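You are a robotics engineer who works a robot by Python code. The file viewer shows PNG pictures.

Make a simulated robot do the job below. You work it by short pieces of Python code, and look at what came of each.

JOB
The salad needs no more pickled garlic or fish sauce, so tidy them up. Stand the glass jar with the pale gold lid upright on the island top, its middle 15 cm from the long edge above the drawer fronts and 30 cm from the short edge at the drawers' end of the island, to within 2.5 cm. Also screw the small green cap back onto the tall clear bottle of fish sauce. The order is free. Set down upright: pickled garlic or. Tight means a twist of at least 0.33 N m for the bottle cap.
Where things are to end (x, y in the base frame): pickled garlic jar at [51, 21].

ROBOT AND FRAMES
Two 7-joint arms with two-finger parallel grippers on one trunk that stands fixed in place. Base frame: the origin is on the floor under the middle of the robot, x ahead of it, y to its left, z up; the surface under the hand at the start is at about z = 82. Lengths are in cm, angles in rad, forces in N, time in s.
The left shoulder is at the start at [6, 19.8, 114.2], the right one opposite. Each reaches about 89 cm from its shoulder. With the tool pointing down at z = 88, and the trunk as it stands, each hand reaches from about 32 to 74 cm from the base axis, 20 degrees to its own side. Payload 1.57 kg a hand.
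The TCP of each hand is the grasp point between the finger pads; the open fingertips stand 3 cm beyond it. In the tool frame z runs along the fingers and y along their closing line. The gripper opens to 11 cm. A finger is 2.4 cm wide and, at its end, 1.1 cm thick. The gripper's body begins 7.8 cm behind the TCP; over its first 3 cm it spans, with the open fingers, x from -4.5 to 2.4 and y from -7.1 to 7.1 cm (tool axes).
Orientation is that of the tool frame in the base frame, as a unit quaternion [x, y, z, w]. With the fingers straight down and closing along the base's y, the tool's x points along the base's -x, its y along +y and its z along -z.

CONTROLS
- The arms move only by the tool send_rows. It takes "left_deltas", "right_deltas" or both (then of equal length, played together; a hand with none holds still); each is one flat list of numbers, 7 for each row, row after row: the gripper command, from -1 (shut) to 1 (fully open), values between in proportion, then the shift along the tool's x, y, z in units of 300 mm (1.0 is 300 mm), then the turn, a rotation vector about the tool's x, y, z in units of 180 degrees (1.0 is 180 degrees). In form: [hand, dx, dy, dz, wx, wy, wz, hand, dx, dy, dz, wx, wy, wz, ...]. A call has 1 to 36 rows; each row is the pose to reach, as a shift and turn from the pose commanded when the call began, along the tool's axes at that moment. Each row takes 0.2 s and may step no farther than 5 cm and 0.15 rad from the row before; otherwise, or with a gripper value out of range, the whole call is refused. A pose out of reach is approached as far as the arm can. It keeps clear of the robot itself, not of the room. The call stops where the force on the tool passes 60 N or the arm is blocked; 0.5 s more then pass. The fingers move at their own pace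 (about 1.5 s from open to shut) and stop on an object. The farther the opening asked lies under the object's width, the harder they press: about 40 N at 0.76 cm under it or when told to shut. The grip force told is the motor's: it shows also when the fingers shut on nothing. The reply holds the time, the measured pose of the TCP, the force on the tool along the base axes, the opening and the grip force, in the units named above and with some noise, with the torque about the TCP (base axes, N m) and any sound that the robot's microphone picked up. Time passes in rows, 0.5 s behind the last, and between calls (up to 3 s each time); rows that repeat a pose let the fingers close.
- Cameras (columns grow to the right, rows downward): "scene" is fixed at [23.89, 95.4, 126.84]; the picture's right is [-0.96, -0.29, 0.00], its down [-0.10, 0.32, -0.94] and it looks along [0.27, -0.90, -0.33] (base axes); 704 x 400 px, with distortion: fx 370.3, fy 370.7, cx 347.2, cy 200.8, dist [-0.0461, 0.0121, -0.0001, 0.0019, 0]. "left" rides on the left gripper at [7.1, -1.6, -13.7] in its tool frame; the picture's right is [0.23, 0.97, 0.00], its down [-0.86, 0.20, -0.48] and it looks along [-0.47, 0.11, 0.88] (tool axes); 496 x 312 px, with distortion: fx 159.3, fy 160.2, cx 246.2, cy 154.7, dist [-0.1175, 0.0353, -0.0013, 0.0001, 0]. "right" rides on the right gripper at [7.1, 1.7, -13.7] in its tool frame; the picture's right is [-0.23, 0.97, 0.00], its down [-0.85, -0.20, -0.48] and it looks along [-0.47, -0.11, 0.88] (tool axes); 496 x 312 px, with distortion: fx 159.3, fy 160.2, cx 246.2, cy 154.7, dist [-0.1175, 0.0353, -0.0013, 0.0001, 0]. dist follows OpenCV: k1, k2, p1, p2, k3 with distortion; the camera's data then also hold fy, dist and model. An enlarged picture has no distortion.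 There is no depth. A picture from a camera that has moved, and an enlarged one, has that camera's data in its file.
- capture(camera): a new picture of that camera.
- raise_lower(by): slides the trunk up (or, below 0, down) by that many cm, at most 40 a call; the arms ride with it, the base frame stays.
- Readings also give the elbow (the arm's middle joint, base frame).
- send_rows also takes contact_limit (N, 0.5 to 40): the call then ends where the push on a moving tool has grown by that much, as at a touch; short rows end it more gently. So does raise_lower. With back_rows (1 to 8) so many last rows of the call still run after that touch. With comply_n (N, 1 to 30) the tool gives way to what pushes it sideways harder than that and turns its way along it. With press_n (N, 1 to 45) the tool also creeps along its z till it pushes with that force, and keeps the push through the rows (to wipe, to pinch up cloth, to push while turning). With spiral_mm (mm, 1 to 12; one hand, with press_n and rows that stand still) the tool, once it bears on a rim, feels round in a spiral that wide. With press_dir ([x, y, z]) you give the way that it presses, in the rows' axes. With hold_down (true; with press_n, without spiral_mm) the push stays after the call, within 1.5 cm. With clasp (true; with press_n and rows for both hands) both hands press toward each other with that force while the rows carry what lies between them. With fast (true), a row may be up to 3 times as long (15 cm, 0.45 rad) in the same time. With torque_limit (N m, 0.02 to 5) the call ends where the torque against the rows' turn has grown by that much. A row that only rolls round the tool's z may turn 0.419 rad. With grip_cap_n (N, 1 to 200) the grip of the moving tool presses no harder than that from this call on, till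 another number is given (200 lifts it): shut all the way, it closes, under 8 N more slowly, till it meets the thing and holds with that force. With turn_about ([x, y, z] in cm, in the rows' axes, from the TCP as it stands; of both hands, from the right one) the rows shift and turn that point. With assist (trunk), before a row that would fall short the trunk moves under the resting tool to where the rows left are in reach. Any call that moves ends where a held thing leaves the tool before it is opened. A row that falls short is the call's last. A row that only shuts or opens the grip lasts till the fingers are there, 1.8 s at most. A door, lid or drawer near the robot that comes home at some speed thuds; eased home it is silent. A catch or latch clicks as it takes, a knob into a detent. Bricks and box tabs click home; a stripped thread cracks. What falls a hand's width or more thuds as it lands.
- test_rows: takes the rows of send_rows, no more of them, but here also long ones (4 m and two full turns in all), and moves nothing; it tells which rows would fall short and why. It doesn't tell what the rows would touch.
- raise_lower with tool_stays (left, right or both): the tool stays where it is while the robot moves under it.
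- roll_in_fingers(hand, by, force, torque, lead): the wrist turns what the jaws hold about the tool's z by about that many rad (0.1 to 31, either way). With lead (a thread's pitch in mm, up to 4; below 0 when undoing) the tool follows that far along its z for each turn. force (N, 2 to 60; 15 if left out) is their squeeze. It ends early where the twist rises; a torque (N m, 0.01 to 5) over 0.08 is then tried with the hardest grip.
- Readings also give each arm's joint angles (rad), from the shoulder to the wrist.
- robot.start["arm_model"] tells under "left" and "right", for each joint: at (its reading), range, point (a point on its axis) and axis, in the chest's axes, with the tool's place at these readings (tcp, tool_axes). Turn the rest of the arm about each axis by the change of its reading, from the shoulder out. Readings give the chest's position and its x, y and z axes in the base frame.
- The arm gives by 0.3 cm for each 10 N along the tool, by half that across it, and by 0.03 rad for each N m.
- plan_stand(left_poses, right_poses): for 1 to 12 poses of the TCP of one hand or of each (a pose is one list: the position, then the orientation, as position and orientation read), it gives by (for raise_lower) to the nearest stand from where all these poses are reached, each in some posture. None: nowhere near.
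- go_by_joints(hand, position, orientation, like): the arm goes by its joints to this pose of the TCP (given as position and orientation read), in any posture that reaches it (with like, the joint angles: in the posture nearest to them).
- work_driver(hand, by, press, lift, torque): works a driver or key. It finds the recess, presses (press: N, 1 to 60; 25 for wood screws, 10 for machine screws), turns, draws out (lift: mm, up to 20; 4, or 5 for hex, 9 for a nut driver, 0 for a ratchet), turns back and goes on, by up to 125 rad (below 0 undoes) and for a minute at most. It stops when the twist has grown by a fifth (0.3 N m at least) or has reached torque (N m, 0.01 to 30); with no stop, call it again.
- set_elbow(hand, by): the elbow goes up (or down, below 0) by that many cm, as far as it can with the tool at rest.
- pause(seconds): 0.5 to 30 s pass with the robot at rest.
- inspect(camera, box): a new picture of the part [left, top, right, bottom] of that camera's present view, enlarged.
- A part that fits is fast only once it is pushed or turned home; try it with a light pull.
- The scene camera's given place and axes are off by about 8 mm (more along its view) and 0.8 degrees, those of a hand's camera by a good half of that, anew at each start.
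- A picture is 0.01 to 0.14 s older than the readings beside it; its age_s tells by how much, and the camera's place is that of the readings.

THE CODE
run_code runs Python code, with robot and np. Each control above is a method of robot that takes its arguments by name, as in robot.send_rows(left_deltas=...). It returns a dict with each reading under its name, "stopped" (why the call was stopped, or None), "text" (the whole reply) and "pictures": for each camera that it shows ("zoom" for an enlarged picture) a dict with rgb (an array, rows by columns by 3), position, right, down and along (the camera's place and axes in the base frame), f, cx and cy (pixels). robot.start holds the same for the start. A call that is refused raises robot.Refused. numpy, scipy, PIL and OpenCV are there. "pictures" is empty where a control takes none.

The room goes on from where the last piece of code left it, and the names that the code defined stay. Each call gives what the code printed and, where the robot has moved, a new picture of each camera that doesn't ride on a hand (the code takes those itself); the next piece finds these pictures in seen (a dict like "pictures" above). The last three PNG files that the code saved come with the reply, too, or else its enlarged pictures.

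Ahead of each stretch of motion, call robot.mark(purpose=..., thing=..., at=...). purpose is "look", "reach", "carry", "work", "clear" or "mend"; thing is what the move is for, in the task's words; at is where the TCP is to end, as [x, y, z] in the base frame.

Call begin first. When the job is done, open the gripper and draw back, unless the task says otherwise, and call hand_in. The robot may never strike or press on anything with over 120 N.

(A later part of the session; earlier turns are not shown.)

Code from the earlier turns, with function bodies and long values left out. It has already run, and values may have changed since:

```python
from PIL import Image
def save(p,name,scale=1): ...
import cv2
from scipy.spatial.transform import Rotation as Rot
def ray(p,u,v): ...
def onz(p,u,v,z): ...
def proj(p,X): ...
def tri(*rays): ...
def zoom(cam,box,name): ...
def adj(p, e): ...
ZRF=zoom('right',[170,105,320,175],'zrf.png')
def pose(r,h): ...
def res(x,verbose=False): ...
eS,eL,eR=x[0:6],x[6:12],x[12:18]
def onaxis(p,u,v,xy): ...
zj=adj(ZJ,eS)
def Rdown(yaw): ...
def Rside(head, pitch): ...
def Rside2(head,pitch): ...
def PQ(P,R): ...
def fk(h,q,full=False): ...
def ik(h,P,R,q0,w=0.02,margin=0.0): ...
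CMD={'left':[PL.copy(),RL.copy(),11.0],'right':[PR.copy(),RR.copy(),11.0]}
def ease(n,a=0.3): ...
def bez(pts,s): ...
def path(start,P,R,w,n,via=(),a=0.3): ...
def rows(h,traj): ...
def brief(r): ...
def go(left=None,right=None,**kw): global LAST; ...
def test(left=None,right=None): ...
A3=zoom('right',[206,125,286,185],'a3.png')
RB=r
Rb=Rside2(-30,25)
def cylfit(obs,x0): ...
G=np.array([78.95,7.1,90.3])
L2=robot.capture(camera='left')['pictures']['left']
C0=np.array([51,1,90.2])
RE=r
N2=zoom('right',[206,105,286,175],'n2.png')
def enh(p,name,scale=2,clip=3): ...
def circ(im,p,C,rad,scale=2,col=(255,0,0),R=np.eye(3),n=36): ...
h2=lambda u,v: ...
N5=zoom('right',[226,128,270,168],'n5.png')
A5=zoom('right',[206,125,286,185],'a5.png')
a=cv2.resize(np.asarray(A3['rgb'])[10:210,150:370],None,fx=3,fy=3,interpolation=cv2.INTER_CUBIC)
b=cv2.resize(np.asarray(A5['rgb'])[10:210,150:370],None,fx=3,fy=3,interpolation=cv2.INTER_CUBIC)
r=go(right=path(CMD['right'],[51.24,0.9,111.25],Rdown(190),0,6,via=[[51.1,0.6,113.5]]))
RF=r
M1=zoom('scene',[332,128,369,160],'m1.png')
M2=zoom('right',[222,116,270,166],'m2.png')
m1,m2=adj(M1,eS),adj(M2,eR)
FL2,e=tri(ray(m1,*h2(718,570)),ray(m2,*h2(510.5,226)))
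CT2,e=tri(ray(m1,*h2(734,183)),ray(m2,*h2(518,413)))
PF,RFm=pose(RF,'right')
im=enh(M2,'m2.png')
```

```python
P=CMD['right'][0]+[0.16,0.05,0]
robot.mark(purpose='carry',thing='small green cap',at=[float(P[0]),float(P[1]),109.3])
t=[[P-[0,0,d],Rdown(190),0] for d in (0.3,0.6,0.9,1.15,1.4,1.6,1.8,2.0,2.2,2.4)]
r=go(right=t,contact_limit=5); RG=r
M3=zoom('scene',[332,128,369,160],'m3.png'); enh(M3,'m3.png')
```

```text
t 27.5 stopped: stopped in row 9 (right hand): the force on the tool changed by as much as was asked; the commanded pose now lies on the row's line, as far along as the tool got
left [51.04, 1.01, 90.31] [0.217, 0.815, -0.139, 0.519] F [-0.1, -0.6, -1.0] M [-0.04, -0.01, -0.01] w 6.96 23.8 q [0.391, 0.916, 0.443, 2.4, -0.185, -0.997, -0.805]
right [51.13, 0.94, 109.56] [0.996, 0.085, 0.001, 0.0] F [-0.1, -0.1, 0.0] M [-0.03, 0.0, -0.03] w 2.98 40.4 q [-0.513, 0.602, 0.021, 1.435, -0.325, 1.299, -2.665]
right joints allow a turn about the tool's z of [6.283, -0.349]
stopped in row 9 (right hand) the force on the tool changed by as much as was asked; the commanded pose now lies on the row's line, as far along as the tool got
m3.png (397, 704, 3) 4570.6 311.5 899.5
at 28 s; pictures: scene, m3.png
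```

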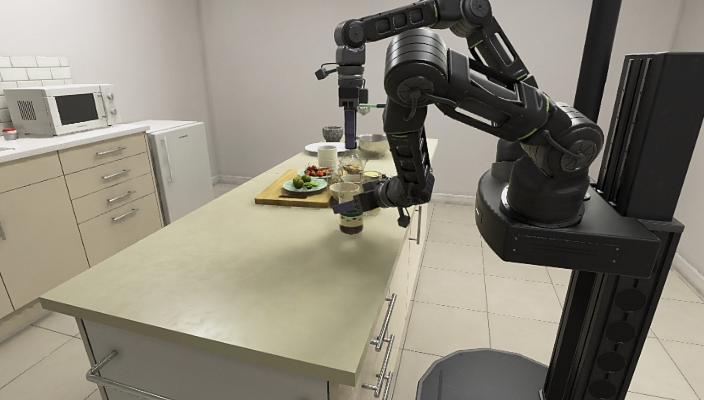

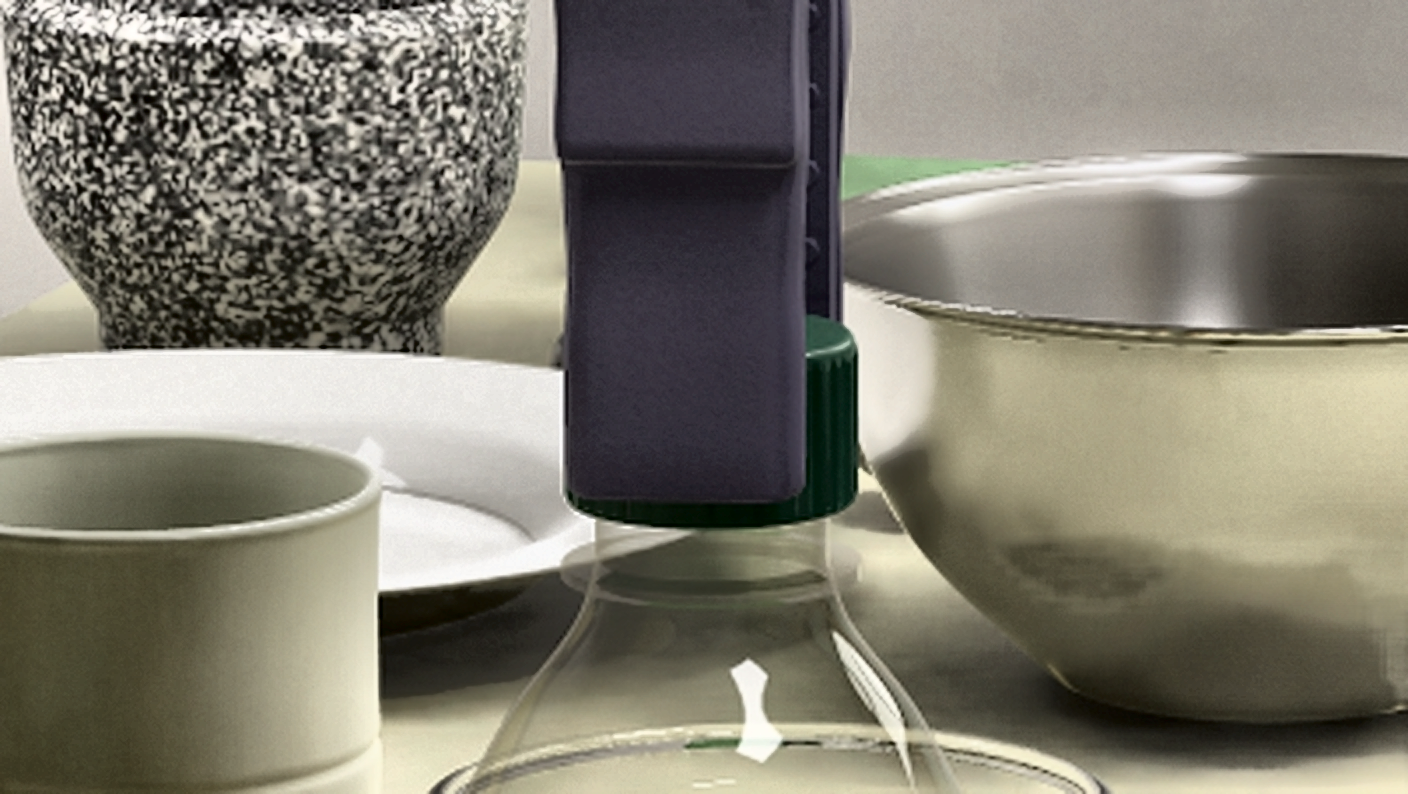

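```python
robot.mark(purpose='work',thing='small green cap',at=[51.13,0.94,109.2])
steps=[0.12,0.22]+[0.3]*10+[0.22,0.15]+[0.105]*22
ang=np.cumsum(steps);print(len(ang),ang[-1])
d=[]
for a in ang: d+=[-1,0,0,0,0,0,float(a/np.pi)]
r=robot.send_rows(right_deltas=d,press_n=5,torque_limit=0.25); brief(r); RH=LAST=r
CMD['right'][:2]=pose(r,'right')
print('turned',r['right_joint angles'][6]-RG['right_joint angles'][6])
M4=zoom('scene',[332,128,369,160],'m4.png'); enh(M4,'m4.png')
L3=robot.capture(camera='left')['pictures']['left']; save(L3,'l3.png',2)
```

```text
36 6.020000000000008
t 35.5 stopped: stopped in row 36 (right hand): the torque grew by the amount asked; the commanded pose is now the measured one
left [51.06, 0.95, 90.2] [0.218, 0.816, -0.138, 0.518] F [-0.4, -0.4, -0.6] M [0.09, -0.01, 0.2] w 6.96 23.7 q [0.389, 0.913, 0.443, 2.398, -0.18, -0.99, -0.806]
right [51.23, 0.91, 109.3] [0.973, 0.231, 0.0, -0.002] F [-0.8, 0.8, -1.3] M [0.04, -0.03, -0.24] w 2.98 40.0 q [-1.196, 0.901, -1.1, 1.436, 0.456, 1.326, 2.801]
right joints allow a turn about the tool's z of [0.349, -6.283]
stopped in row 36 (right hand) the torque grew by the amount asked; the commanded pose is now the measured one
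turned 5.466
m4.png (397, 704, 3) 4570.6 311.5 899.5
at 35 s; pictures: scene, m4.png, l3.png
```

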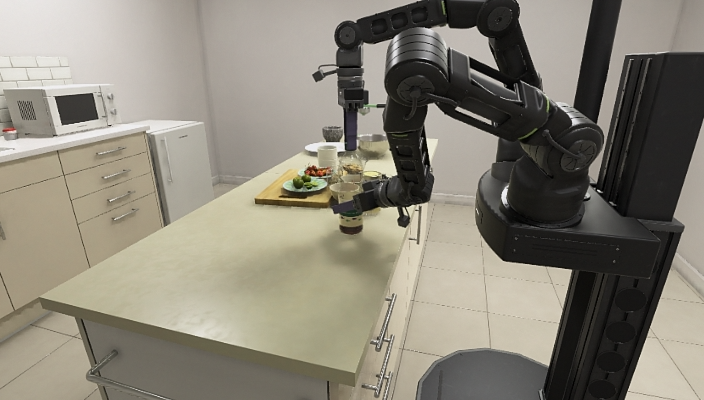

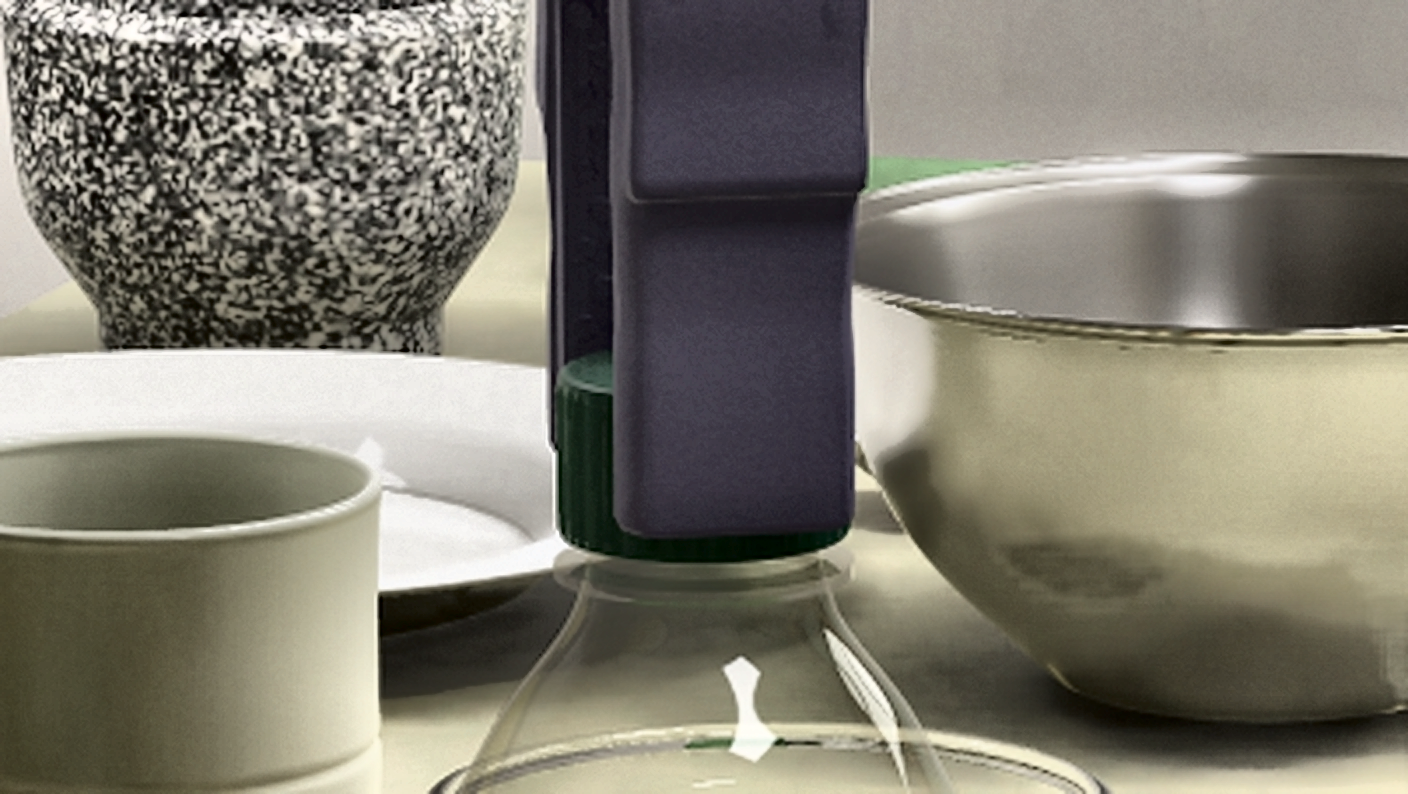

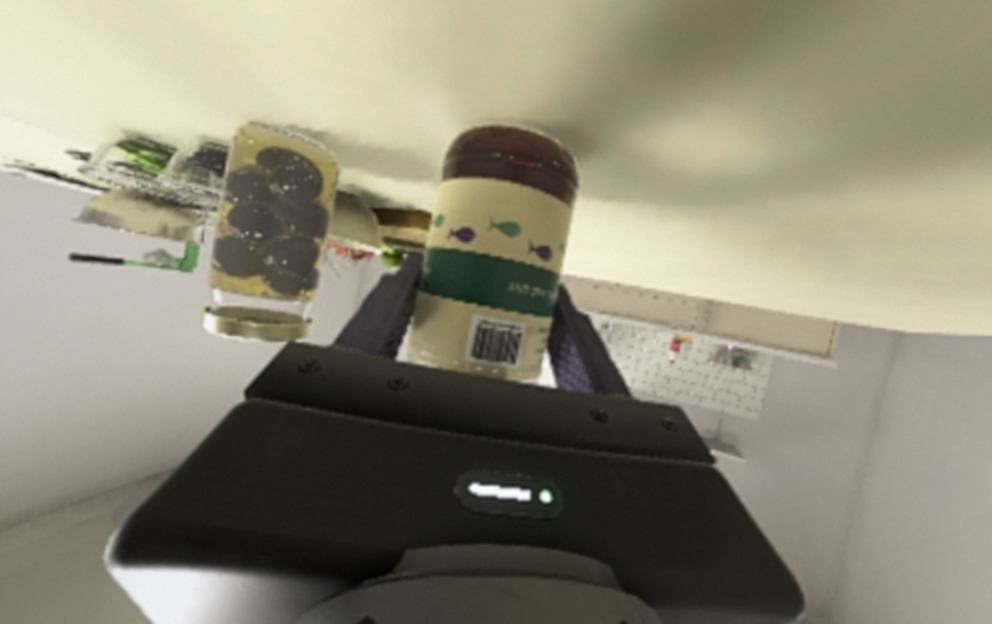

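```python
def twist(total,n,**kw):
    global LAST
    d=[]
    for a in np.linspace(0,total,n+1)[1:]: d+=[-1,0,0,0,0,0,float(a/np.pi)]
    r=robot.send_rows(right_deltas=d,**kw); brief(r); LAST=r
    if r['stopped']: CMD['right'][:2]=pose(r,'right')
    else: CMD['right'][1]=CMD['right'][1]@Rot.from_rotvec([0,0,total]).as_matrix()
    return r
K0=zoom('right',[226,128,270,168],'k0.png')
r=twist(0.08,5,torque_limit=0.75)
K1=zoom('right',[226,128,270,168],'k1.png')
```

```text
k0.png (312, 496, 3) 1242.9 234.0 208.3
t 36.7 stopped: None
left [51.03, 0.9, 90.19] [0.224, 0.814, -0.142, 0.516] F [0.1, -0.8, -0.7] M [0.13, 0.0, -0.38] w 6.96 23.7 q [0.398, 0.908, 0.442, 2.396, -0.204, -0.969, -0.801]
right [51.2, 0.87, 109.3] [0.979, 0.202, 0.0, -0.002] F [0.4, 0.3, 1.3] M [0.09, -0.02, 0.39] w 2.98 39.9 q [-1.199, 0.909, -1.112, 1.436, 0.466, 1.33, 2.854]
right joints allow a turn about the tool's z of [0.175, -6.283]
k1.png (312, 496, 3) 1242.9 234.0 208.3
at 37 s; pictures: scene, k0.png, k1.png
```

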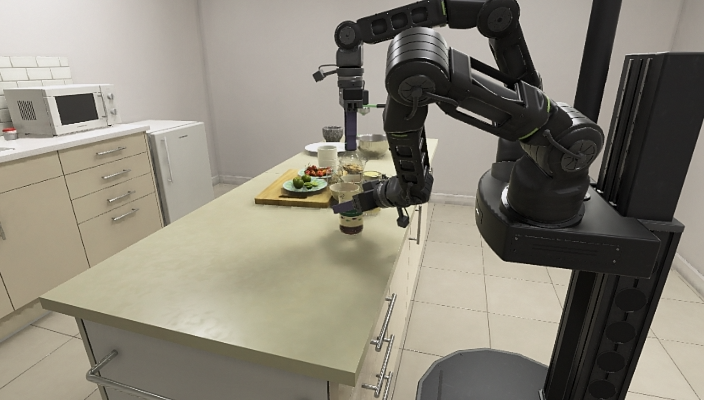

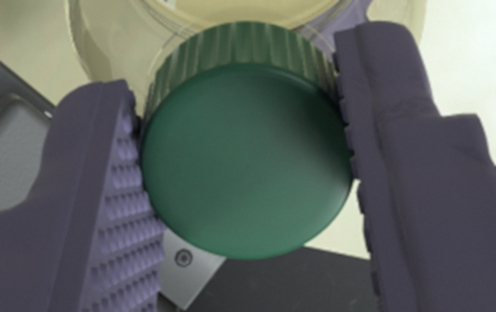

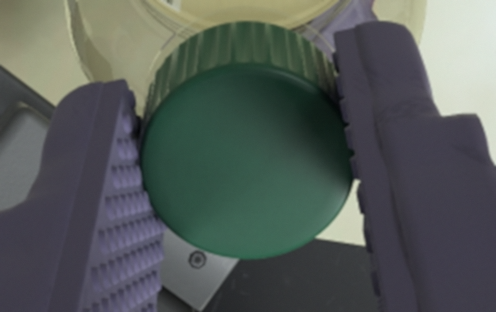

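```python
r=twist(0.04,4,torque_limit=0.3)
print(r['text'][-300:])
```

```text
t 37.8 stopped: None
left [51.05, 0.9, 90.2] [0.225, 0.815, -0.144, 0.515] F [0.7, -0.2, 0.1] M [0.12, 0.05, -0.43] w 6.96 23.3 q [0.398, 0.906, 0.442, 2.395, -0.204, -0.963, -0.799]
right [51.28, 0.86, 109.3] [0.983, 0.185, -0.002, -0.002] F [-1.0, 0.7, 2.2] M [0.0, 0.0, 0.39] w 2.98 40.0 q [-1.196, 0.915, -1.117, 1.429, 0.473, 1.337, 2.885]
right joints allow a turn about the tool's z of [0.175, -6.283]
.915, -1.117, 1.429, 0.473, 1.337, 2.885]
right_elbow: [18.22, -5.06, 138.27]
right joints allow a turn about the tool's z of: [0.175, -6.283]
trunk travel left (down, up): [-59.0, 0.0]
chest position: [0.28, 0.04, 114.18]
chest axes: [[1.0, 0.0, -0.0016], [0.0, 1.0, -0.0007], [0.0016, 0.0007, 1.0]]
at 38 s; pictures: scene
```

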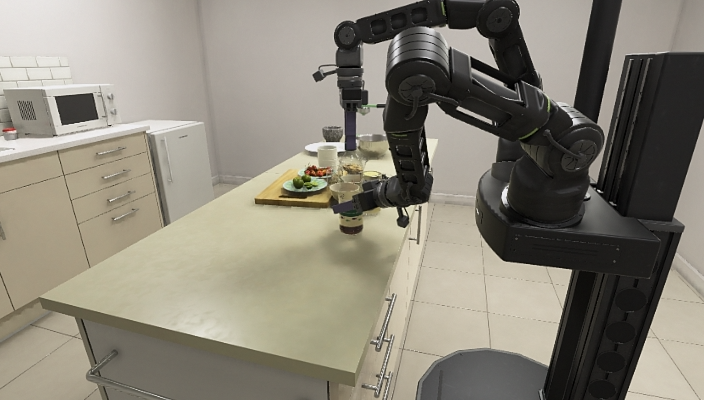

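```python
K2=zoom('right',[226,128,270,168],'k2.png')
ims=[cv2.resize(np.asarray(k['rgb'])[10:110,130:370],None,fx=4,fy=3,interpolation=cv2.INTER_CUBIC) for k in (N5,K1,K2)]
Image.fromarray(np.vstack(ims)).save('k2.png')
L4=robot.capture(camera='left')['pictures']['left']
ims=[cv2.resize(np.asarray(k['rgb'])[55:195,195:305],None,fx=4,fy=4,interpolation=cv2.INTER_CUBIC) for k in (L2,L3,L4)]
Image.fromarray(np.hstack(ims)).save('l4.png')
g=lambda k:cv2.cvtColor(np.asarray(k['rgb'])[100:185,218:275],cv2.COLOR_RGB2GRAY).astype(np.float32)
for k in (L3,L4):
    W=np.eye(2,3,dtype=np.float32); print(cv2.findTransformECC(g(L2),g(k),W,cv2.MOTION_TRANSLATION))
```

```text
k2.png (312, 496, 3) 1242.9 234.0 208.3
(0.9658958746508558, array([[ 1.   ,  0.   , -0.665],
       [ 0.   ,  1.   , -0.143]], dtype=float32))
(0.9664888125025481, array([[ 1.   ,  0.   , -0.697],
       [ 0.   ,  1.   , -0.144]], dtype=float32))
at 38 s; pictures: k2.png, l4.png
```

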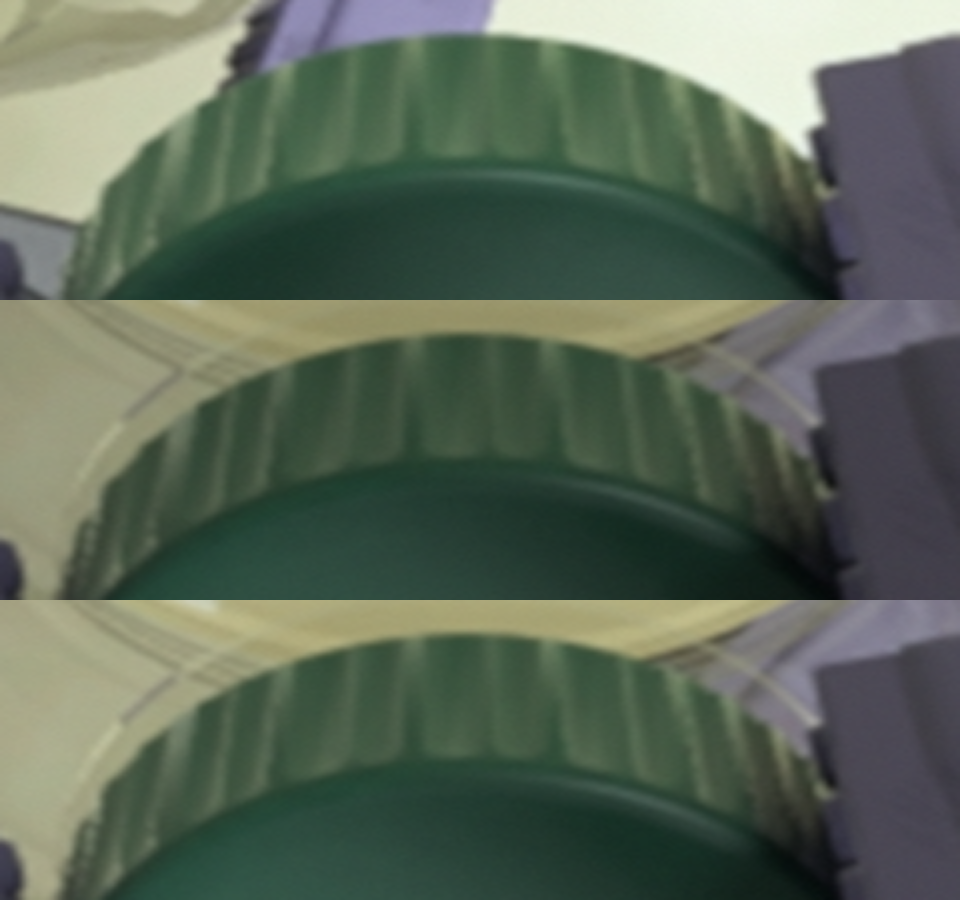

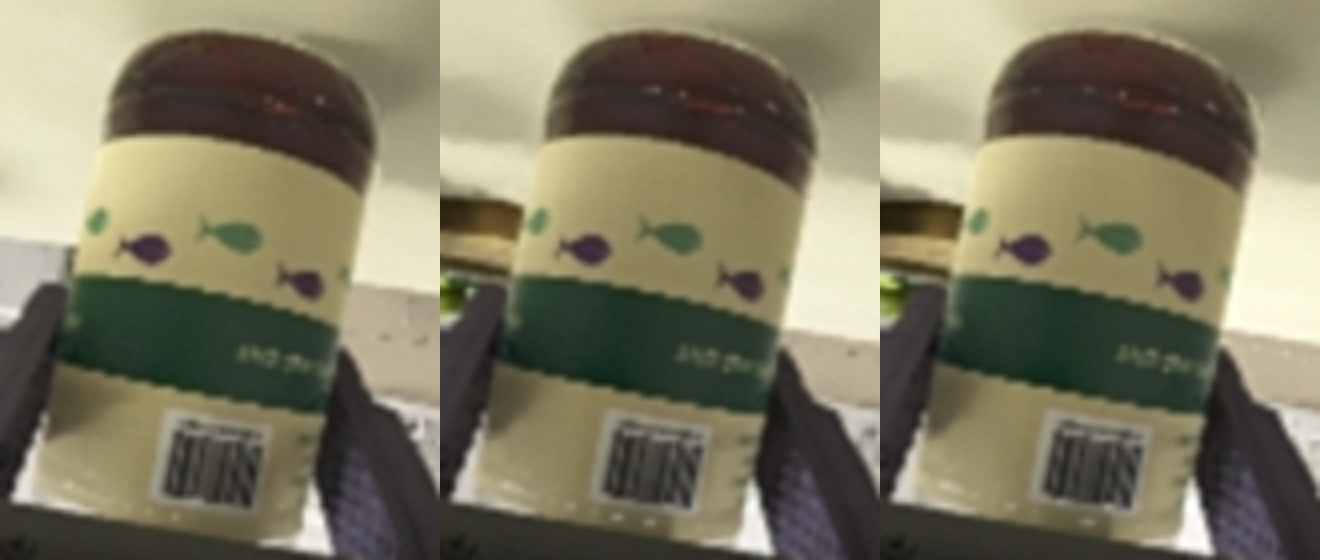

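```python
r=twist(0.10,6,torque_limit=0.25)
```

```text
t 39.5 stopped: None
left [51.04, 0.94, 90.2] [0.226, 0.813, -0.146, 0.516] F [-0.6, 0.0, -0.3] M [0.0, 0.02, -0.54] w 6.96 23.9 q [0.405, 0.906, 0.442, 2.395, -0.218, -0.962, -0.796]
right [51.26, 1.04, 109.21] [0.991, 0.13, 0.001, -0.001] F [-1.4, -0.4, -0.5] M [-0.05, 0.12, 0.59] w 2.98 40.1 q [-1.211, 0.93, -1.14, 1.433, 0.492, 1.339, 2.986]
right joints allow a turn about the tool's z of [0.0, -6.283]
at 39 s; pictures: scene
```

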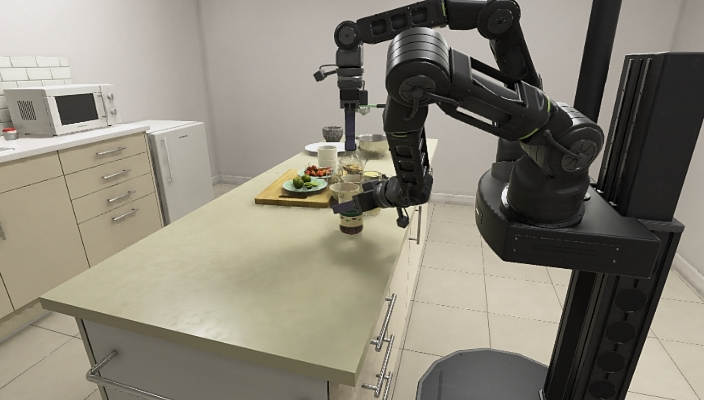

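```python
zrf=adj(ZRF,eR)
X,e=tri(ray(zrf,198,207),ray(zj,196,167));print('tomato bowl',X,e,np.linalg.norm(onz(zrf,146,207,X[2])-X))
print('glass bowl',[ (z,onz(zrf,148,119,z),np.linalg.norm(onz(zrf,100,119,z)-onz(zrf,148,119,z)),proj(zj,onz(zrf,148,119,z))) for z in (86,86.5,87,87.5)])
J1=zoom('left',[90,50,185,180],'j1.png'); j1=adj(J1,eL); im=enh(J1,'j1.png',clip=0)
J=np.array([49.08,-14.58])
for z,rad in((95.05,3.3),(93.7,3.3),(91.2,3.25),(82.2,3)): circ(im,j1,[*J,z],rad)
Image.fromarray(im).save('j1.png')
Pn,Rn,_=CMD['right']
for h0,h1,pit in((10,35,38),(20,45,38),(25,50,38),(20,45,45)):
    RJ=Rside(h0,pit); GJ=np.r_[J,91.2]
    t0=[[Pn+[0,0,3.5],Rn,8]]
    t1=path(t0[-1],GJ-10*RJ[:,2],RJ,9.5,12); t2=path(t1[-1],GJ,RJ,9,4); t3=path(t2[-1],[51.2,21,91.2],Rside(h1,pit),0,12,via=[GJ+[0,0,5],[51.2,21,96]])
    t4=path(t3[-1],t3[-1][0]-12*t3[-1][1][:,2],t3[-1][1],10,4)
    print(h0,h1,pit,end=' ');test(right=t0+t1+t2+t3+t4)
```

```text
tomato bowl [ 59.885 -22.207  87.185] [0.21381052964027814, 0.21381052964027186] 5.306750926083826
glass bowl [(86, array([ 50.041, -24.457,  86.   ]), np.float64(4.541487460790621), array([379.024, 190.89 ])), (86.5, array([ 49.899, -24.312,  86.5  ]), np.float64(4.4921676992895305), array([381.097, 183.444])), (87, array([ 49.757, -24.167,  87.   ]), np.float64(4.442847937788447), array([383.181, 175.958])), (87.5, array([ 49.615, -24.022,  87.5  ]), np.float64(4.393528176287359), array([385.276, 168.431]))]
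j1.png (312, 496, 3) 347.9 504.9 250.5
10 35 38 right hand would fall short: row 10, 11, 12, 13, 14, 15, 16, 17, 18, 19, 24, 25, 26, 27, 28, 29, 30, 31, 32, 33 (row 10: joint 4 at its end (1 is at the shoulder); short by 2.6 cm and 0.087 rad; the last pose is in reach with the trunk moved by -10.0 cm; with assist the robot looks for a place from which the rows are in reach)
20 45 38 right hand would fall short: row 10, 11, 12, 13, 14, 15, 16, 17, 18, 25, 26, 27, 28, 29, 30, 31, 32, 33 (row 10: joint 4 at its end (1 is at the shoulder); short by 2.5 cm and 0.087 rad; the last pose is in reach with the trunk moved by -5.0 cm; with assist the robot looks for a place from which the rows are in reach)
25 50 38 right hand would fall short: row 10, 11, 12, 13, 14, 15, 16, 24, 25, 26, 27, 28, 29, 30, 31, 32, 33 (row 10: joint 4 at its end (1 is at the shoulder); short by 2.1 cm and 0.07 rad; the last pose is in reach with the trunk moved by -5.0 cm; with assist the robot looks for a place from which the rows are in reach)
20 45 45 right hand would fall short: row 11, 12, 13, 14, 15, 31, 32, 33 (row 11: joint 4 at its end (1 is at the shoulder); short by 2.4 cm and 0.087 rad; the last pose is in reach with the trunk moved by -5.0 cm; with assist the robot looks for a place from which the rows are in reach)
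at 39 s; pictures: scene, j1.png
```

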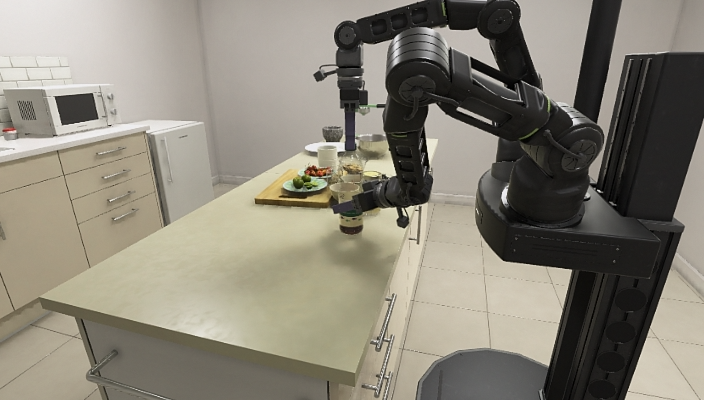

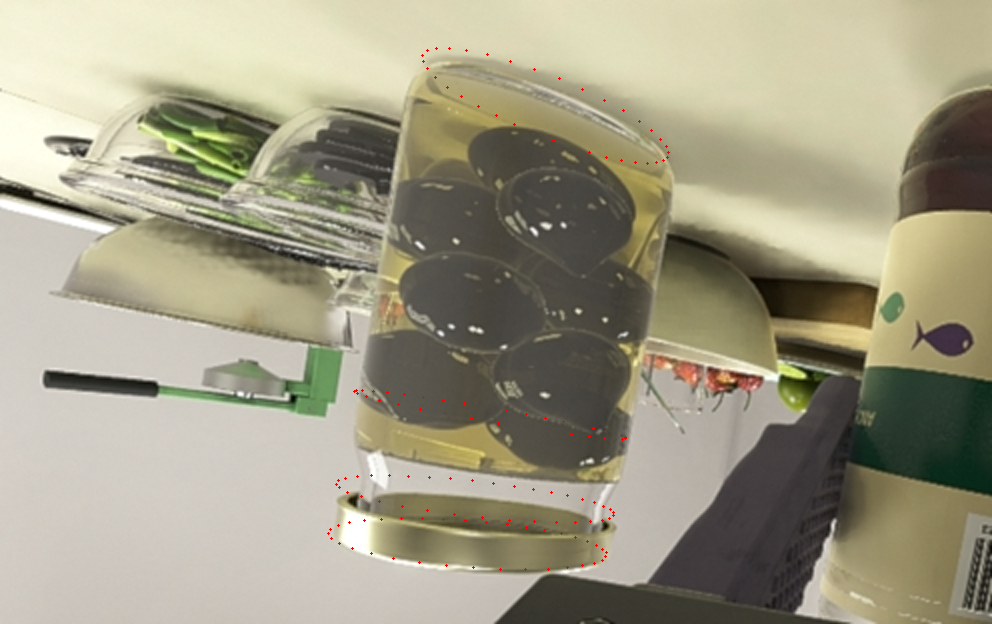

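```python
RJ=Rside(22,52); GJ=np.r_[J,90.9]
Pn,Rn,_=CMD['right']
PJ=GJ+[-2.0,-0.8,9.5]
tr=[[Pn,Rn,6.5]]
tr+=path(tr[-1],PJ,RJ,9.8,19,via=[Pn+[0,0,7],[48,-15,114]],a=0.35)
tl=[[CMD['left'][0],CMD['left'][1],0]]*5
tl+=path(tl[-1],G+[0,0,0.8],Rb,0,15,via=[C0+[1,0,3.2],G+[-2,0,2.8]],a=0.4)
for a,b in zip(tr,tl): print(a[0],a[0]+3*a[1][:,2],round(a[2],1),b[0])
test(left=tl,right=tr)
q=np.array(LAST['right_joint angles'])
t2=path(tr[-1],GJ,RJ,9,4); t3=path(t2[-1],[51.2,21,90.9],Rside(47,52),0,6,via=[GJ+[0,0,5],[51.2,21,96]])
for P,R,w in tr[3::4]+t2[-1:]+t3:
    q,e=ik('right',P,R,q); print(P,q,round(e,2))
```

```text
[ 51.23   0.91 109.3 ] [ 51.227   0.922 106.3  ] 6.5 [51.03  1.   90.3 ]
[ 51.229   0.905 109.518] [ 51.242   0.921 106.518] 6.5 [51.03  1.   90.3 ]
[ 51.212   0.823 110.154] [ 51.272   0.855 107.155] 6.6 [51.03  1.   90.3 ]
[ 51.139   0.467 111.114] [ 51.273   0.522 108.118] 6.7 [51.03  1.   90.3 ]
[ 50.958  -0.409 112.13 ] [ 51.189  -0.32  109.14 ] 6.9 [51.03  1.   90.3 ]
[ 50.662  -1.815 112.855] [ 51.008  -1.687 109.878] 7.1 [51.211  1.021 90.605]
[ 50.293  -3.53  113.144] [ 50.766  -3.358 110.187] 7.3 [52.074  1.188 91.166]
[ 49.898  -5.331 113.027] [ 50.499  -5.112 110.096] 7.6 [53.632  1.526 91.658]
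[ 49.503  -7.081 112.579] [ 50.232  -6.814 109.681] 7.8 [55.721  1.999 92.044]
[ 49.116  -8.738 111.854] [ 49.971  -8.423 108.996] 8.0 [58.176  2.563 92.323]
[ 48.745 -10.269 110.885] [ 49.723  -9.905 108.072] 8.3 [60.821  3.175 92.503]
[ 48.396 -11.642 109.695] [ 49.495 -11.229 106.935] 8.5 [63.493  3.793 92.596]
[ 48.074 -12.825 108.311] [ 49.291 -12.362 105.608] 8.7 [66.167  4.41  92.615]
[ 47.786 -13.794 106.762] [ 49.117 -13.281 104.123] 9.0 [68.842  5.022 92.566]
[ 47.545 -14.509 105.148] [ 48.983 -13.948 102.576] 9.2 [71.493  5.62  92.444]
[ 47.36  -14.969 103.609] [ 48.892 -14.365 101.102] 9.4 [73.961  6.164 92.247]
[ 47.228 -15.222 102.278] [ 48.837 -14.58   99.828] 9.6 [76.075  6.611 91.98 ]
[ 47.142 -15.334 101.257] [ 48.808 -14.666  98.853] 9.7 [77.682  6.924 91.654]
[ 47.095 -15.372 100.618] [ 48.796 -14.686  98.243] 9.8 [78.658  7.078 91.304]
[ 47.08 -15.38 100.4 ] [ 48.792 -14.688  98.036] 9.8 [78.95  7.1  91.1 ]
every row is in reach
[ 51.139   0.467 111.114] [-1.249  0.887 -1.173  1.458  0.481  1.318  2.985] 0.0
[ 49.898  -5.331 113.027] [-1.447  0.687 -1.35   1.747  0.409  1.086  2.859] 0.0
[ 48.396 -11.642 109.695] [-1.659  0.494 -1.584  2.101  0.383  0.714  2.662] 0.0
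[ 47.36  -14.969 103.609] [-1.686  0.231 -1.645  2.384  0.328  0.255  2.485] 0.0
[ 47.08 -15.38 100.4 ] [-1.117  0.088 -1.107  2.481  0.313  0.015  2.372] 0.0
[ 49.08 -14.58  90.9 ] [-1.073  0.958 -1.204  2.422  2.189  0.753  0.91 ] 0.0
[ 49.225 -12.148  92.919] [-1.162  0.898 -1.224  2.415  2.109  0.683  0.978] 0.0
[49.671 -4.667 94.326] [-1.278  0.877 -1.139  2.347  2.063  0.565  1.1  ] 0.0
[50.141  3.219 94.687] [-1.32   0.905 -1.013  2.225  2.004  0.476  1.234] 0.0
[50.611 11.107 94.345] [-1.316  0.974 -0.887  2.058  1.899  0.415  1.395] 0.0
[51.056 18.587 92.94 ] [-1.294  1.093 -0.793  1.857  1.775  0.395  1.569] 0.0
[51.2 21.  90.9] [-1.269  1.169 -0.757  1.776  1.802  0.401  1.555] 0.0
at 39 s; pictures: scene
```

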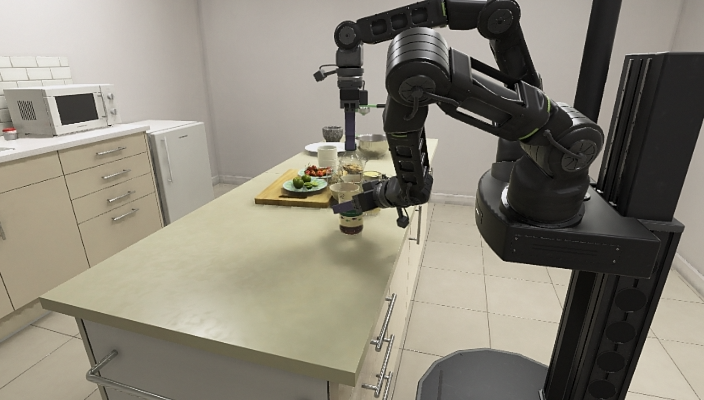

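```python
RJ=Rside(22,60); hv=np.array([np.cos(np.radians(22)),np.sin(np.radians(22)),0]); GJ=np.r_[J,90.4]-0.3*hv
PJ=GJ-2.0*hv+[0,0,10]
tr=[[Pn,Rn,7]]
tr+=path(tr[-1],PJ,RJ,9.5,19,via=[Pn+[0,0,8],[48,-15,114]],a=0.35)
t2=path(tr[-1],GJ,RJ,8.5,6)
rr=robot.test_rows(left_deltas=rows('left',tl+[tl[-1]]*6),right_deltas=rows('right',tr+t2))['text'];print(rr)
if rr.startswith('every row'):
    robot.mark(purpose='clear',thing='small green cap',at=list(map(float,Pn+[0,0,3])))
    r=go(right=tr[:1])
    if r['right_grip_width']>6 and not r['stopped']:
        M5=zoom('scene',[332,128,369,160],'m5.png')
        robot.mark(purpose='carry',thing='tall clear bottle of fish sauce',at=list(map(float,G)))
        r=go(left=tl[1:],right=tr[1:])
        if not r['stopped']:
            r=go(left=path(CMD['left'],G-[0,0,0.45],Rb,0,5,a=0.05),contact_limit=3.5)
    B4=zoom('scene',[200,135,304,239],'b4.png')
    J2=zoom('right',[180,80,320,200],'j2.png')
```

```text
every row is in reach
t 40.4 stopped: None
left [51.05, 0.96, 90.19] [0.22, 0.815, -0.141, 0.518] F [0.1, 0.6, -0.8] M [0.03, -0.04, 0.02] w 6.96 24.0 q [0.394, 0.913, 0.442, 2.398, -0.194, -0.986, -0.803]
right [51.26, 1.02, 109.17] [0.992, 0.125, -0.002, 0.0] F [0.7, -0.9, -0.1] M [0.01, 0.0, 0.0] w 6.98 0.2 q [-1.211, 0.932, -1.141, 1.433, 0.494, 1.34, 2.993]
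left_mean force [0.42, 0.44, -0.97]
right_mean force [-0.32, -0.17, -0.43]
right joints allow a turn about the tool's z of [0.0, -6.283]
m5.png (397, 704, 3) 4570.6 311.5 899.5
t 44.8 stopped: None
left [78.91, 6.93, 90.96] [0.219, 0.815, -0.141, 0.517] F [-0.3, 0.8, -3.0] M [0.01, -0.01, 0.01] w 6.96 23.5 q [0.438, 1.229, 0.618, 1.318, -0.478, -0.14, -0.663]
right [47.15, -15.63, 100.32] [0.948, 0.186, 0.252, -0.048] F [0.0, 0.3, -0.4] M [-0.02, -0.03, -0.05] w 9.45 0.1 q [-1.346, 0.265, -1.34, 2.382, 0.431, 0.239, 2.347]
left joints allow a turn about the tool's z of [4.538, -6.283]
right joints allow a turn about the tool's z of [1.396, -6.283]
t 46.4 stopped: stopped in row 5 (left hand): the force on the tool changed by as much as was asked; the commanded pose now lies on the row's line, as far along as the tool got
left [79.02, 6.88, 90.2] [0.22, 0.814, -0.141, 0.518] F [0.2, -0.7, -2.1] M [0.02, -0.01, 0.0] w 6.96 23.7 q [0.442, 1.251, 0.621, 1.306, -0.49, -0.148, -0.667]
right [47.16, -15.63, 100.32] [0.949, 0.186, 0.252, -0.048] F [0.4, -0.4, -1.0] M [0.01, 0.02, -0.02] w 9.45 0.0 q [-1.346, 0.265, -1.34, 2.382, 0.431, 0.239, 2.349]
left joints allow a turn about the tool's z of [4.538, -6.283]
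stopped in row 5 (left hand) the force on the tool changed by as much as was asked; the commanded pose now lies on the row's line, as far along as the tool got
b4.png (397, 704, 3) 1400.1 715.1 251.0
j2.png (312, 496, 3) 398.9 237.6 194.6
at 46 s; pictures: scene, m5.png, b4.png, j2.png
```

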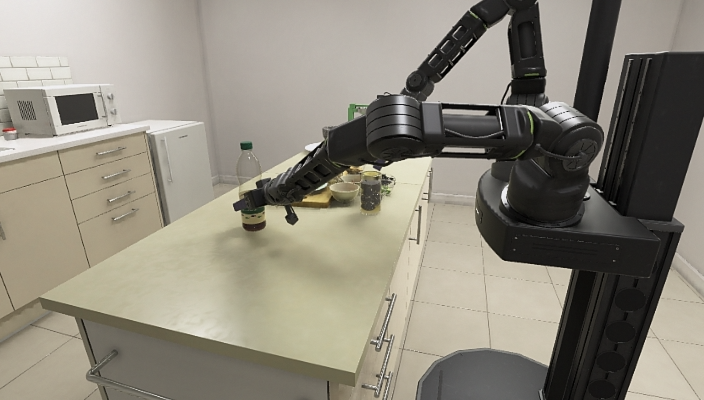

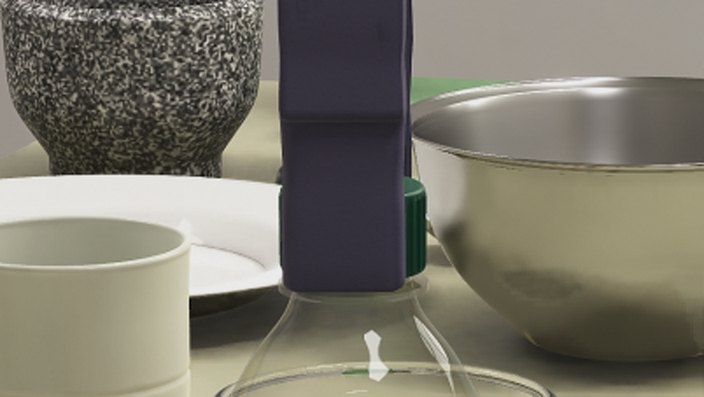

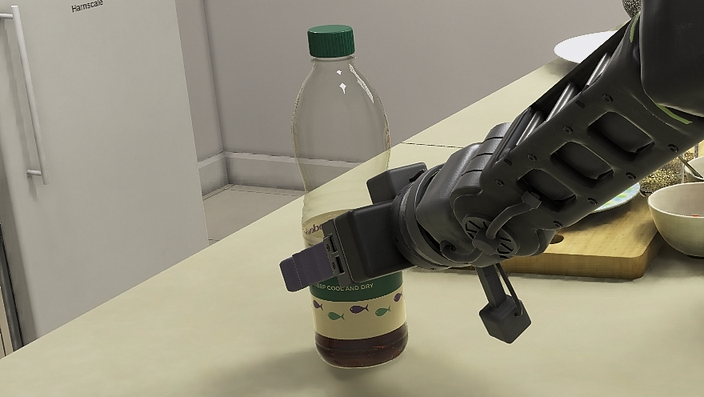

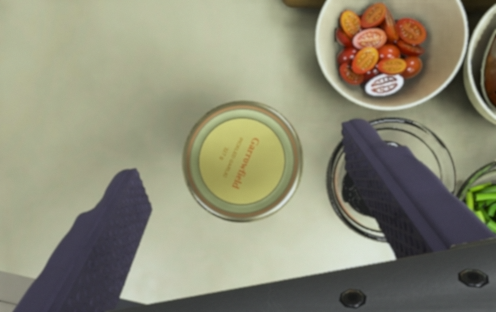

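```python
Jm=onz(adj(J2,eR),242.5,160.5,95.05);print('jar',Jm)
Jc=(Jm[:2]+J)/2; GJ=np.r_[Jc,90.5]-0.3*hv+[0,0.15,0]
Pl,Rl,_=CMD['left']
tl=[[Pl,Rl,11]]
tl+=path(tl[-1],[60,41,109],Rside2(-20,35),11,17,via=[Pl-12*Rl[:,2],Pl-20*Rl[:,2]],a=0.35)
tr=[[CMD['right'][0],CMD['right'][1],9.5]]*5
tr+=path(tr[-1],GJ,RJ,8.4,13)
for a in tl[:8]: print(a[1].T@(np.r_[78.9,7.0,a[0][2]-1]-a[0]))
rr=robot.test_rows(left_deltas=rows('left',tl),right_deltas=rows('right',tr))['text'];print(rr)
if rr.startswith('every row') and np.linalg.norm(Jm[:2]-J)<0.6:
    robot.mark(purpose='clear',thing='tall clear bottle of fish sauce',at=[60,41,109])
    r=go(left=tl,right=tr)
    J3=zoom('right',[170,100,330,220],'j3.png')
    J4=zoom('scene',[335,150,405,225],'j4.png')
```

```text
jar [ 48.966 -14.763  95.05 ]
[0.975 0.045 0.274]
[0.795 0.044 0.66 ]
[0.257 0.03  1.787]
[-0.62  -0.043  3.565]
[-1.801 -0.283  5.845]
[-3.212 -0.862  8.421]
[-4.738 -1.935 11.036]
[-6.249 -3.514 13.456]
every row is in reach
t 51.9 stopped: None
left [59.98, 41.14, 109.04] [0.155, 0.872, -0.081, 0.457] F [-1.4, -0.5, 0.5] M [0.02, -0.01, 0.01] w 10.96 0.0 q [1.649, 0.702, 1.457, 1.796, -0.531, 0.452, -0.67]
right [48.94, -14.64, 90.33] [0.948, 0.186, 0.253, -0.047] F [0.2, 0.4, -0.1] M [0.02, 0.04, -0.01] w 8.58 0.1 q [-0.152, 0.41, -0.171, 2.346, 0.604, -0.11, 2.063]
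left joints allow a turn about the tool's z of [2.793, -4.712]
right joints allow a turn about the tool's z of [2.269, -6.283]
j3.png (312, 496, 3) 396.4 237.6 141.1
j4.png (397, 704, 3) 1961.0 231.2 268.8
at 52 s; pictures: scene, j3.png, j4.png
```

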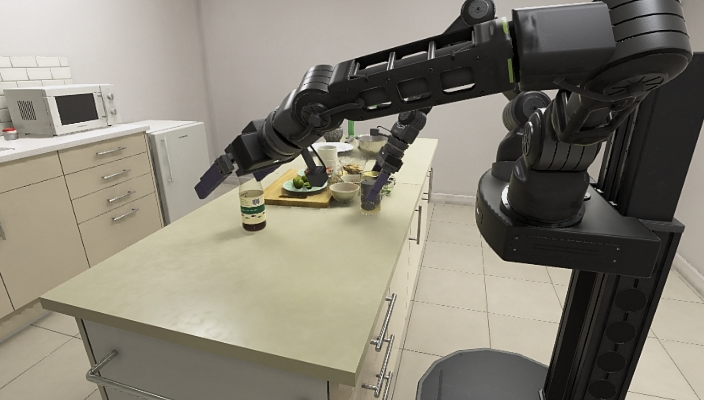

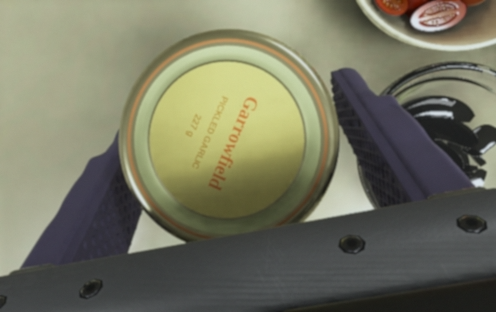

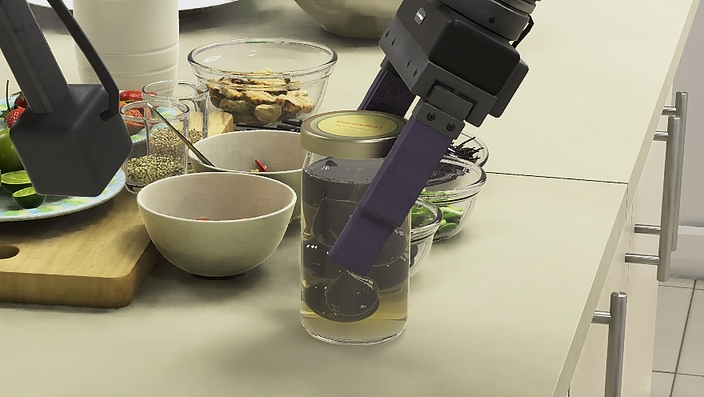

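```python
Jm2=onz(adj(J3,eR),227,140,95.05);print('jar',Jm2)
RT=Rside(44,60); hv2=np.array([np.cos(np.radians(44)),np.sin(np.radians(44)),0])
T=np.array([51.15,21.05,90.5])-0.2*hv2
t0=[[GJ,RJ,0]]
t=path(t0[-1],T+[0,0,0.9],RT,0,15,via=[GJ+[0,0.5,5],T+[0,-2,4.5]],a=0.35)
rr=robot.test_rows(right_deltas=rows('right',t0+t+[[T,RT,0]]))['text'];print(rr)
if rr.startswith('every row'):
    robot.mark(purpose='reach',thing='glass jar with the pale gold lid',at=list(map(float,GJ)))
    r=go(right=t0); RGJ=r
    if 5.9<r['right_grip_width']<6.9 and r['right_finger_force']>25:
        robot.mark(purpose='carry',thing='glass jar with the pale gold lid',at=list(map(float,T)))
        r=go(right=t)
        if not r['stopped']:
            r=go(right=path(CMD['right'],T-[0,0,0.6],RT,0,6,a=0.05),contact_limit=5)
    J5=zoom('right',[170,100,330,220],'j5.png')
    J6=zoom('scene',[280,195,380,290],'j6.png')
```

```text
jar [ 49.11  -14.844  95.05 ]
every row is in reach
t 53.1 stopped: None
left [60.0, 41.09, 109.03] [0.155, 0.872, -0.081, 0.457] F [0.2, -0.2, -0.7] M [0.01, 0.02, -0.03] w 10.96 0.1 q [1.648, 0.702, 1.457, 1.796, -0.531, 0.45, -0.67]
right [48.96, -14.62, 90.33] [0.949, 0.186, 0.251, -0.046] F [0.1, -0.1, 2.0] M [-0.11, -0.04, 0.02] w 6.53 40.4 q [-0.164, 0.412, -0.182, 2.344, 0.613, -0.108, 2.059]
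left_mean force [-0.13, 0.1, 0.03]
right_mean force [-0.41, -0.53, 1.08]
right joints allow a turn about the tool's z of [2.269, -6.283]
t 56.6 stopped: None
left [60.01, 41.1, 109.02] [0.155, 0.872, -0.081, 0.457] F [-0.3, -0.4, -0.2] M [0.01, 0.01, -0.02] w 10.96 0.1 q [1.649, 0.698, 1.459, 1.801, -0.531, 0.449, -0.667]
right [50.87, 20.86, 91.37] [0.896, 0.362, 0.239, -0.095] F [0.2, 0.2, -3.6] M [-0.01, 0.0, 0.03] w 6.53 39.7 q [-1.143, 1.075, -0.583, 1.681, 0.887, 0.302, 2.382]
right joints allow a turn about the tool's z of [0.873, -6.283]
t 58.1 stopped: stopped in row 5 (right hand): the force on the tool changed by as much as was asked; the commanded pose now lies on the row's line, as far along as the tool got
left [60.02, 41.11, 109.02] [0.155, 0.872, -0.082, 0.457] F [0.0, 0.3, -0.7] M [0.0, -0.02, -0.01] w 10.96 0.0 q [1.649, 0.698, 1.459, 1.799, -0.531, 0.449, -0.667]
right [51.03, 20.78, 90.54] [0.896, 0.361, 0.239, -0.094] F [0.1, 0.3, -4.6] M [0.01, 0.0, 0.0] w 6.53 40.1 q [-1.127, 1.084, -0.567, 1.679, 0.894, 0.288, 2.368]
right joints allow a turn about the tool's z of [0.873, -6.283]
stopped in row 5 (right hand) the force on the tool changed by as much as was asked; the commanded pose now lies on the row's line, as far along as the tool got
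j5.png (312, 496, 3) 396.4 237.6 141.1
j6.png (397, 704, 3) 1541.2 424.3 24.0
at 58 s; pictures: scene, j5.png, j6.png
```

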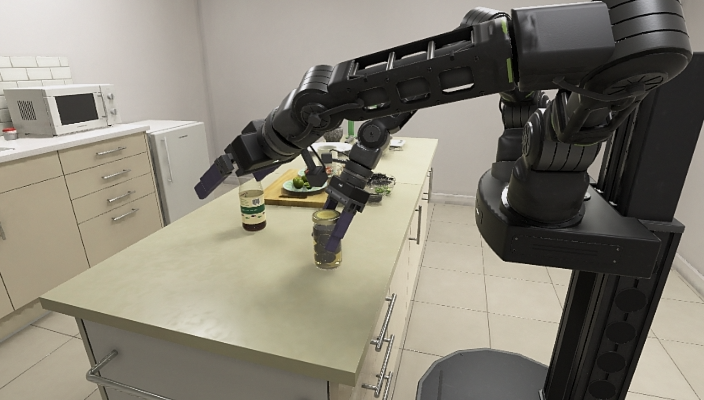

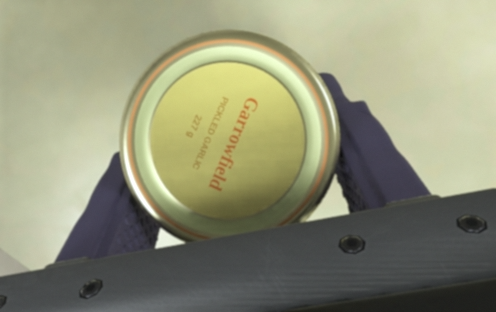

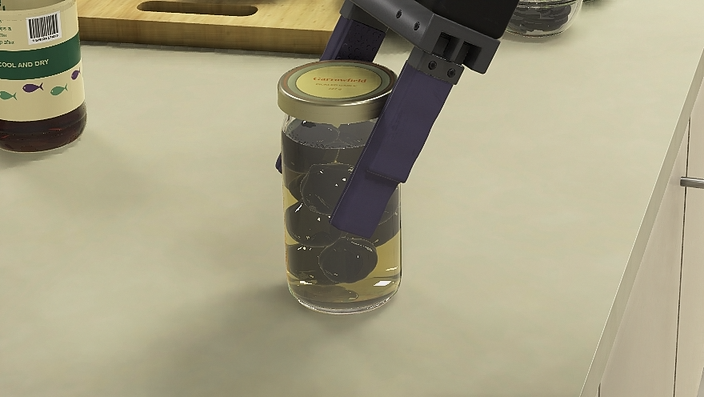

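```python
Pr,Rr,_=CMD['right']; Pd=Pr-[0,0,0.2]
END=Pd-14*Rr[:,2]+[0,0,4]
t=[[Pd,Rr,0],[Pd,Rr,10]]
t+=path(t[-1],END,Rr,11,8)
rr=robot.test_rows(right_deltas=rows('right',t))['text'];print(rr)
if rr.startswith('every row'):
    robot.mark(purpose='clear',thing='glass jar with the pale gold lid',at=list(map(float,END)))
    r=go(right=t)
    F1=zoom('scene',[220,150,420,280],'f1.png')
    F2=robot.capture(camera='right')['pictures']['right']; save(F2,'f2.png',2)
    F3=robot.capture(camera='left')['pictures']['left']; save(F3,'f3.png',2)
```

```text
every row is in reach
t 61.1 stopped: None
left [60.01, 41.12, 109.02] [0.155, 0.872, -0.082, 0.457] F [0.1, -0.2, -0.3] M [0.01, -0.02, 0.01] w 10.96 0.0 q [1.646, 0.7, 1.456, 1.798, -0.531, 0.45, -0.668]
right [46.12, 16.06, 106.55] [0.896, 0.362, 0.24, -0.096] F [-0.8, 0.1, 0.4] M [0.0, 0.02, 0.04] w 10.8 0.0 q [-1.524, 0.74, -0.953, 1.887, 0.674, 0.56, 2.573]
right joints allow a turn about the tool's z of [0.698, -6.283]
f1.png (397, 704, 3) 1122.6 436.0 154.9
at 61 s; pictures: scene, f1.png, f2.png, f3.png
```

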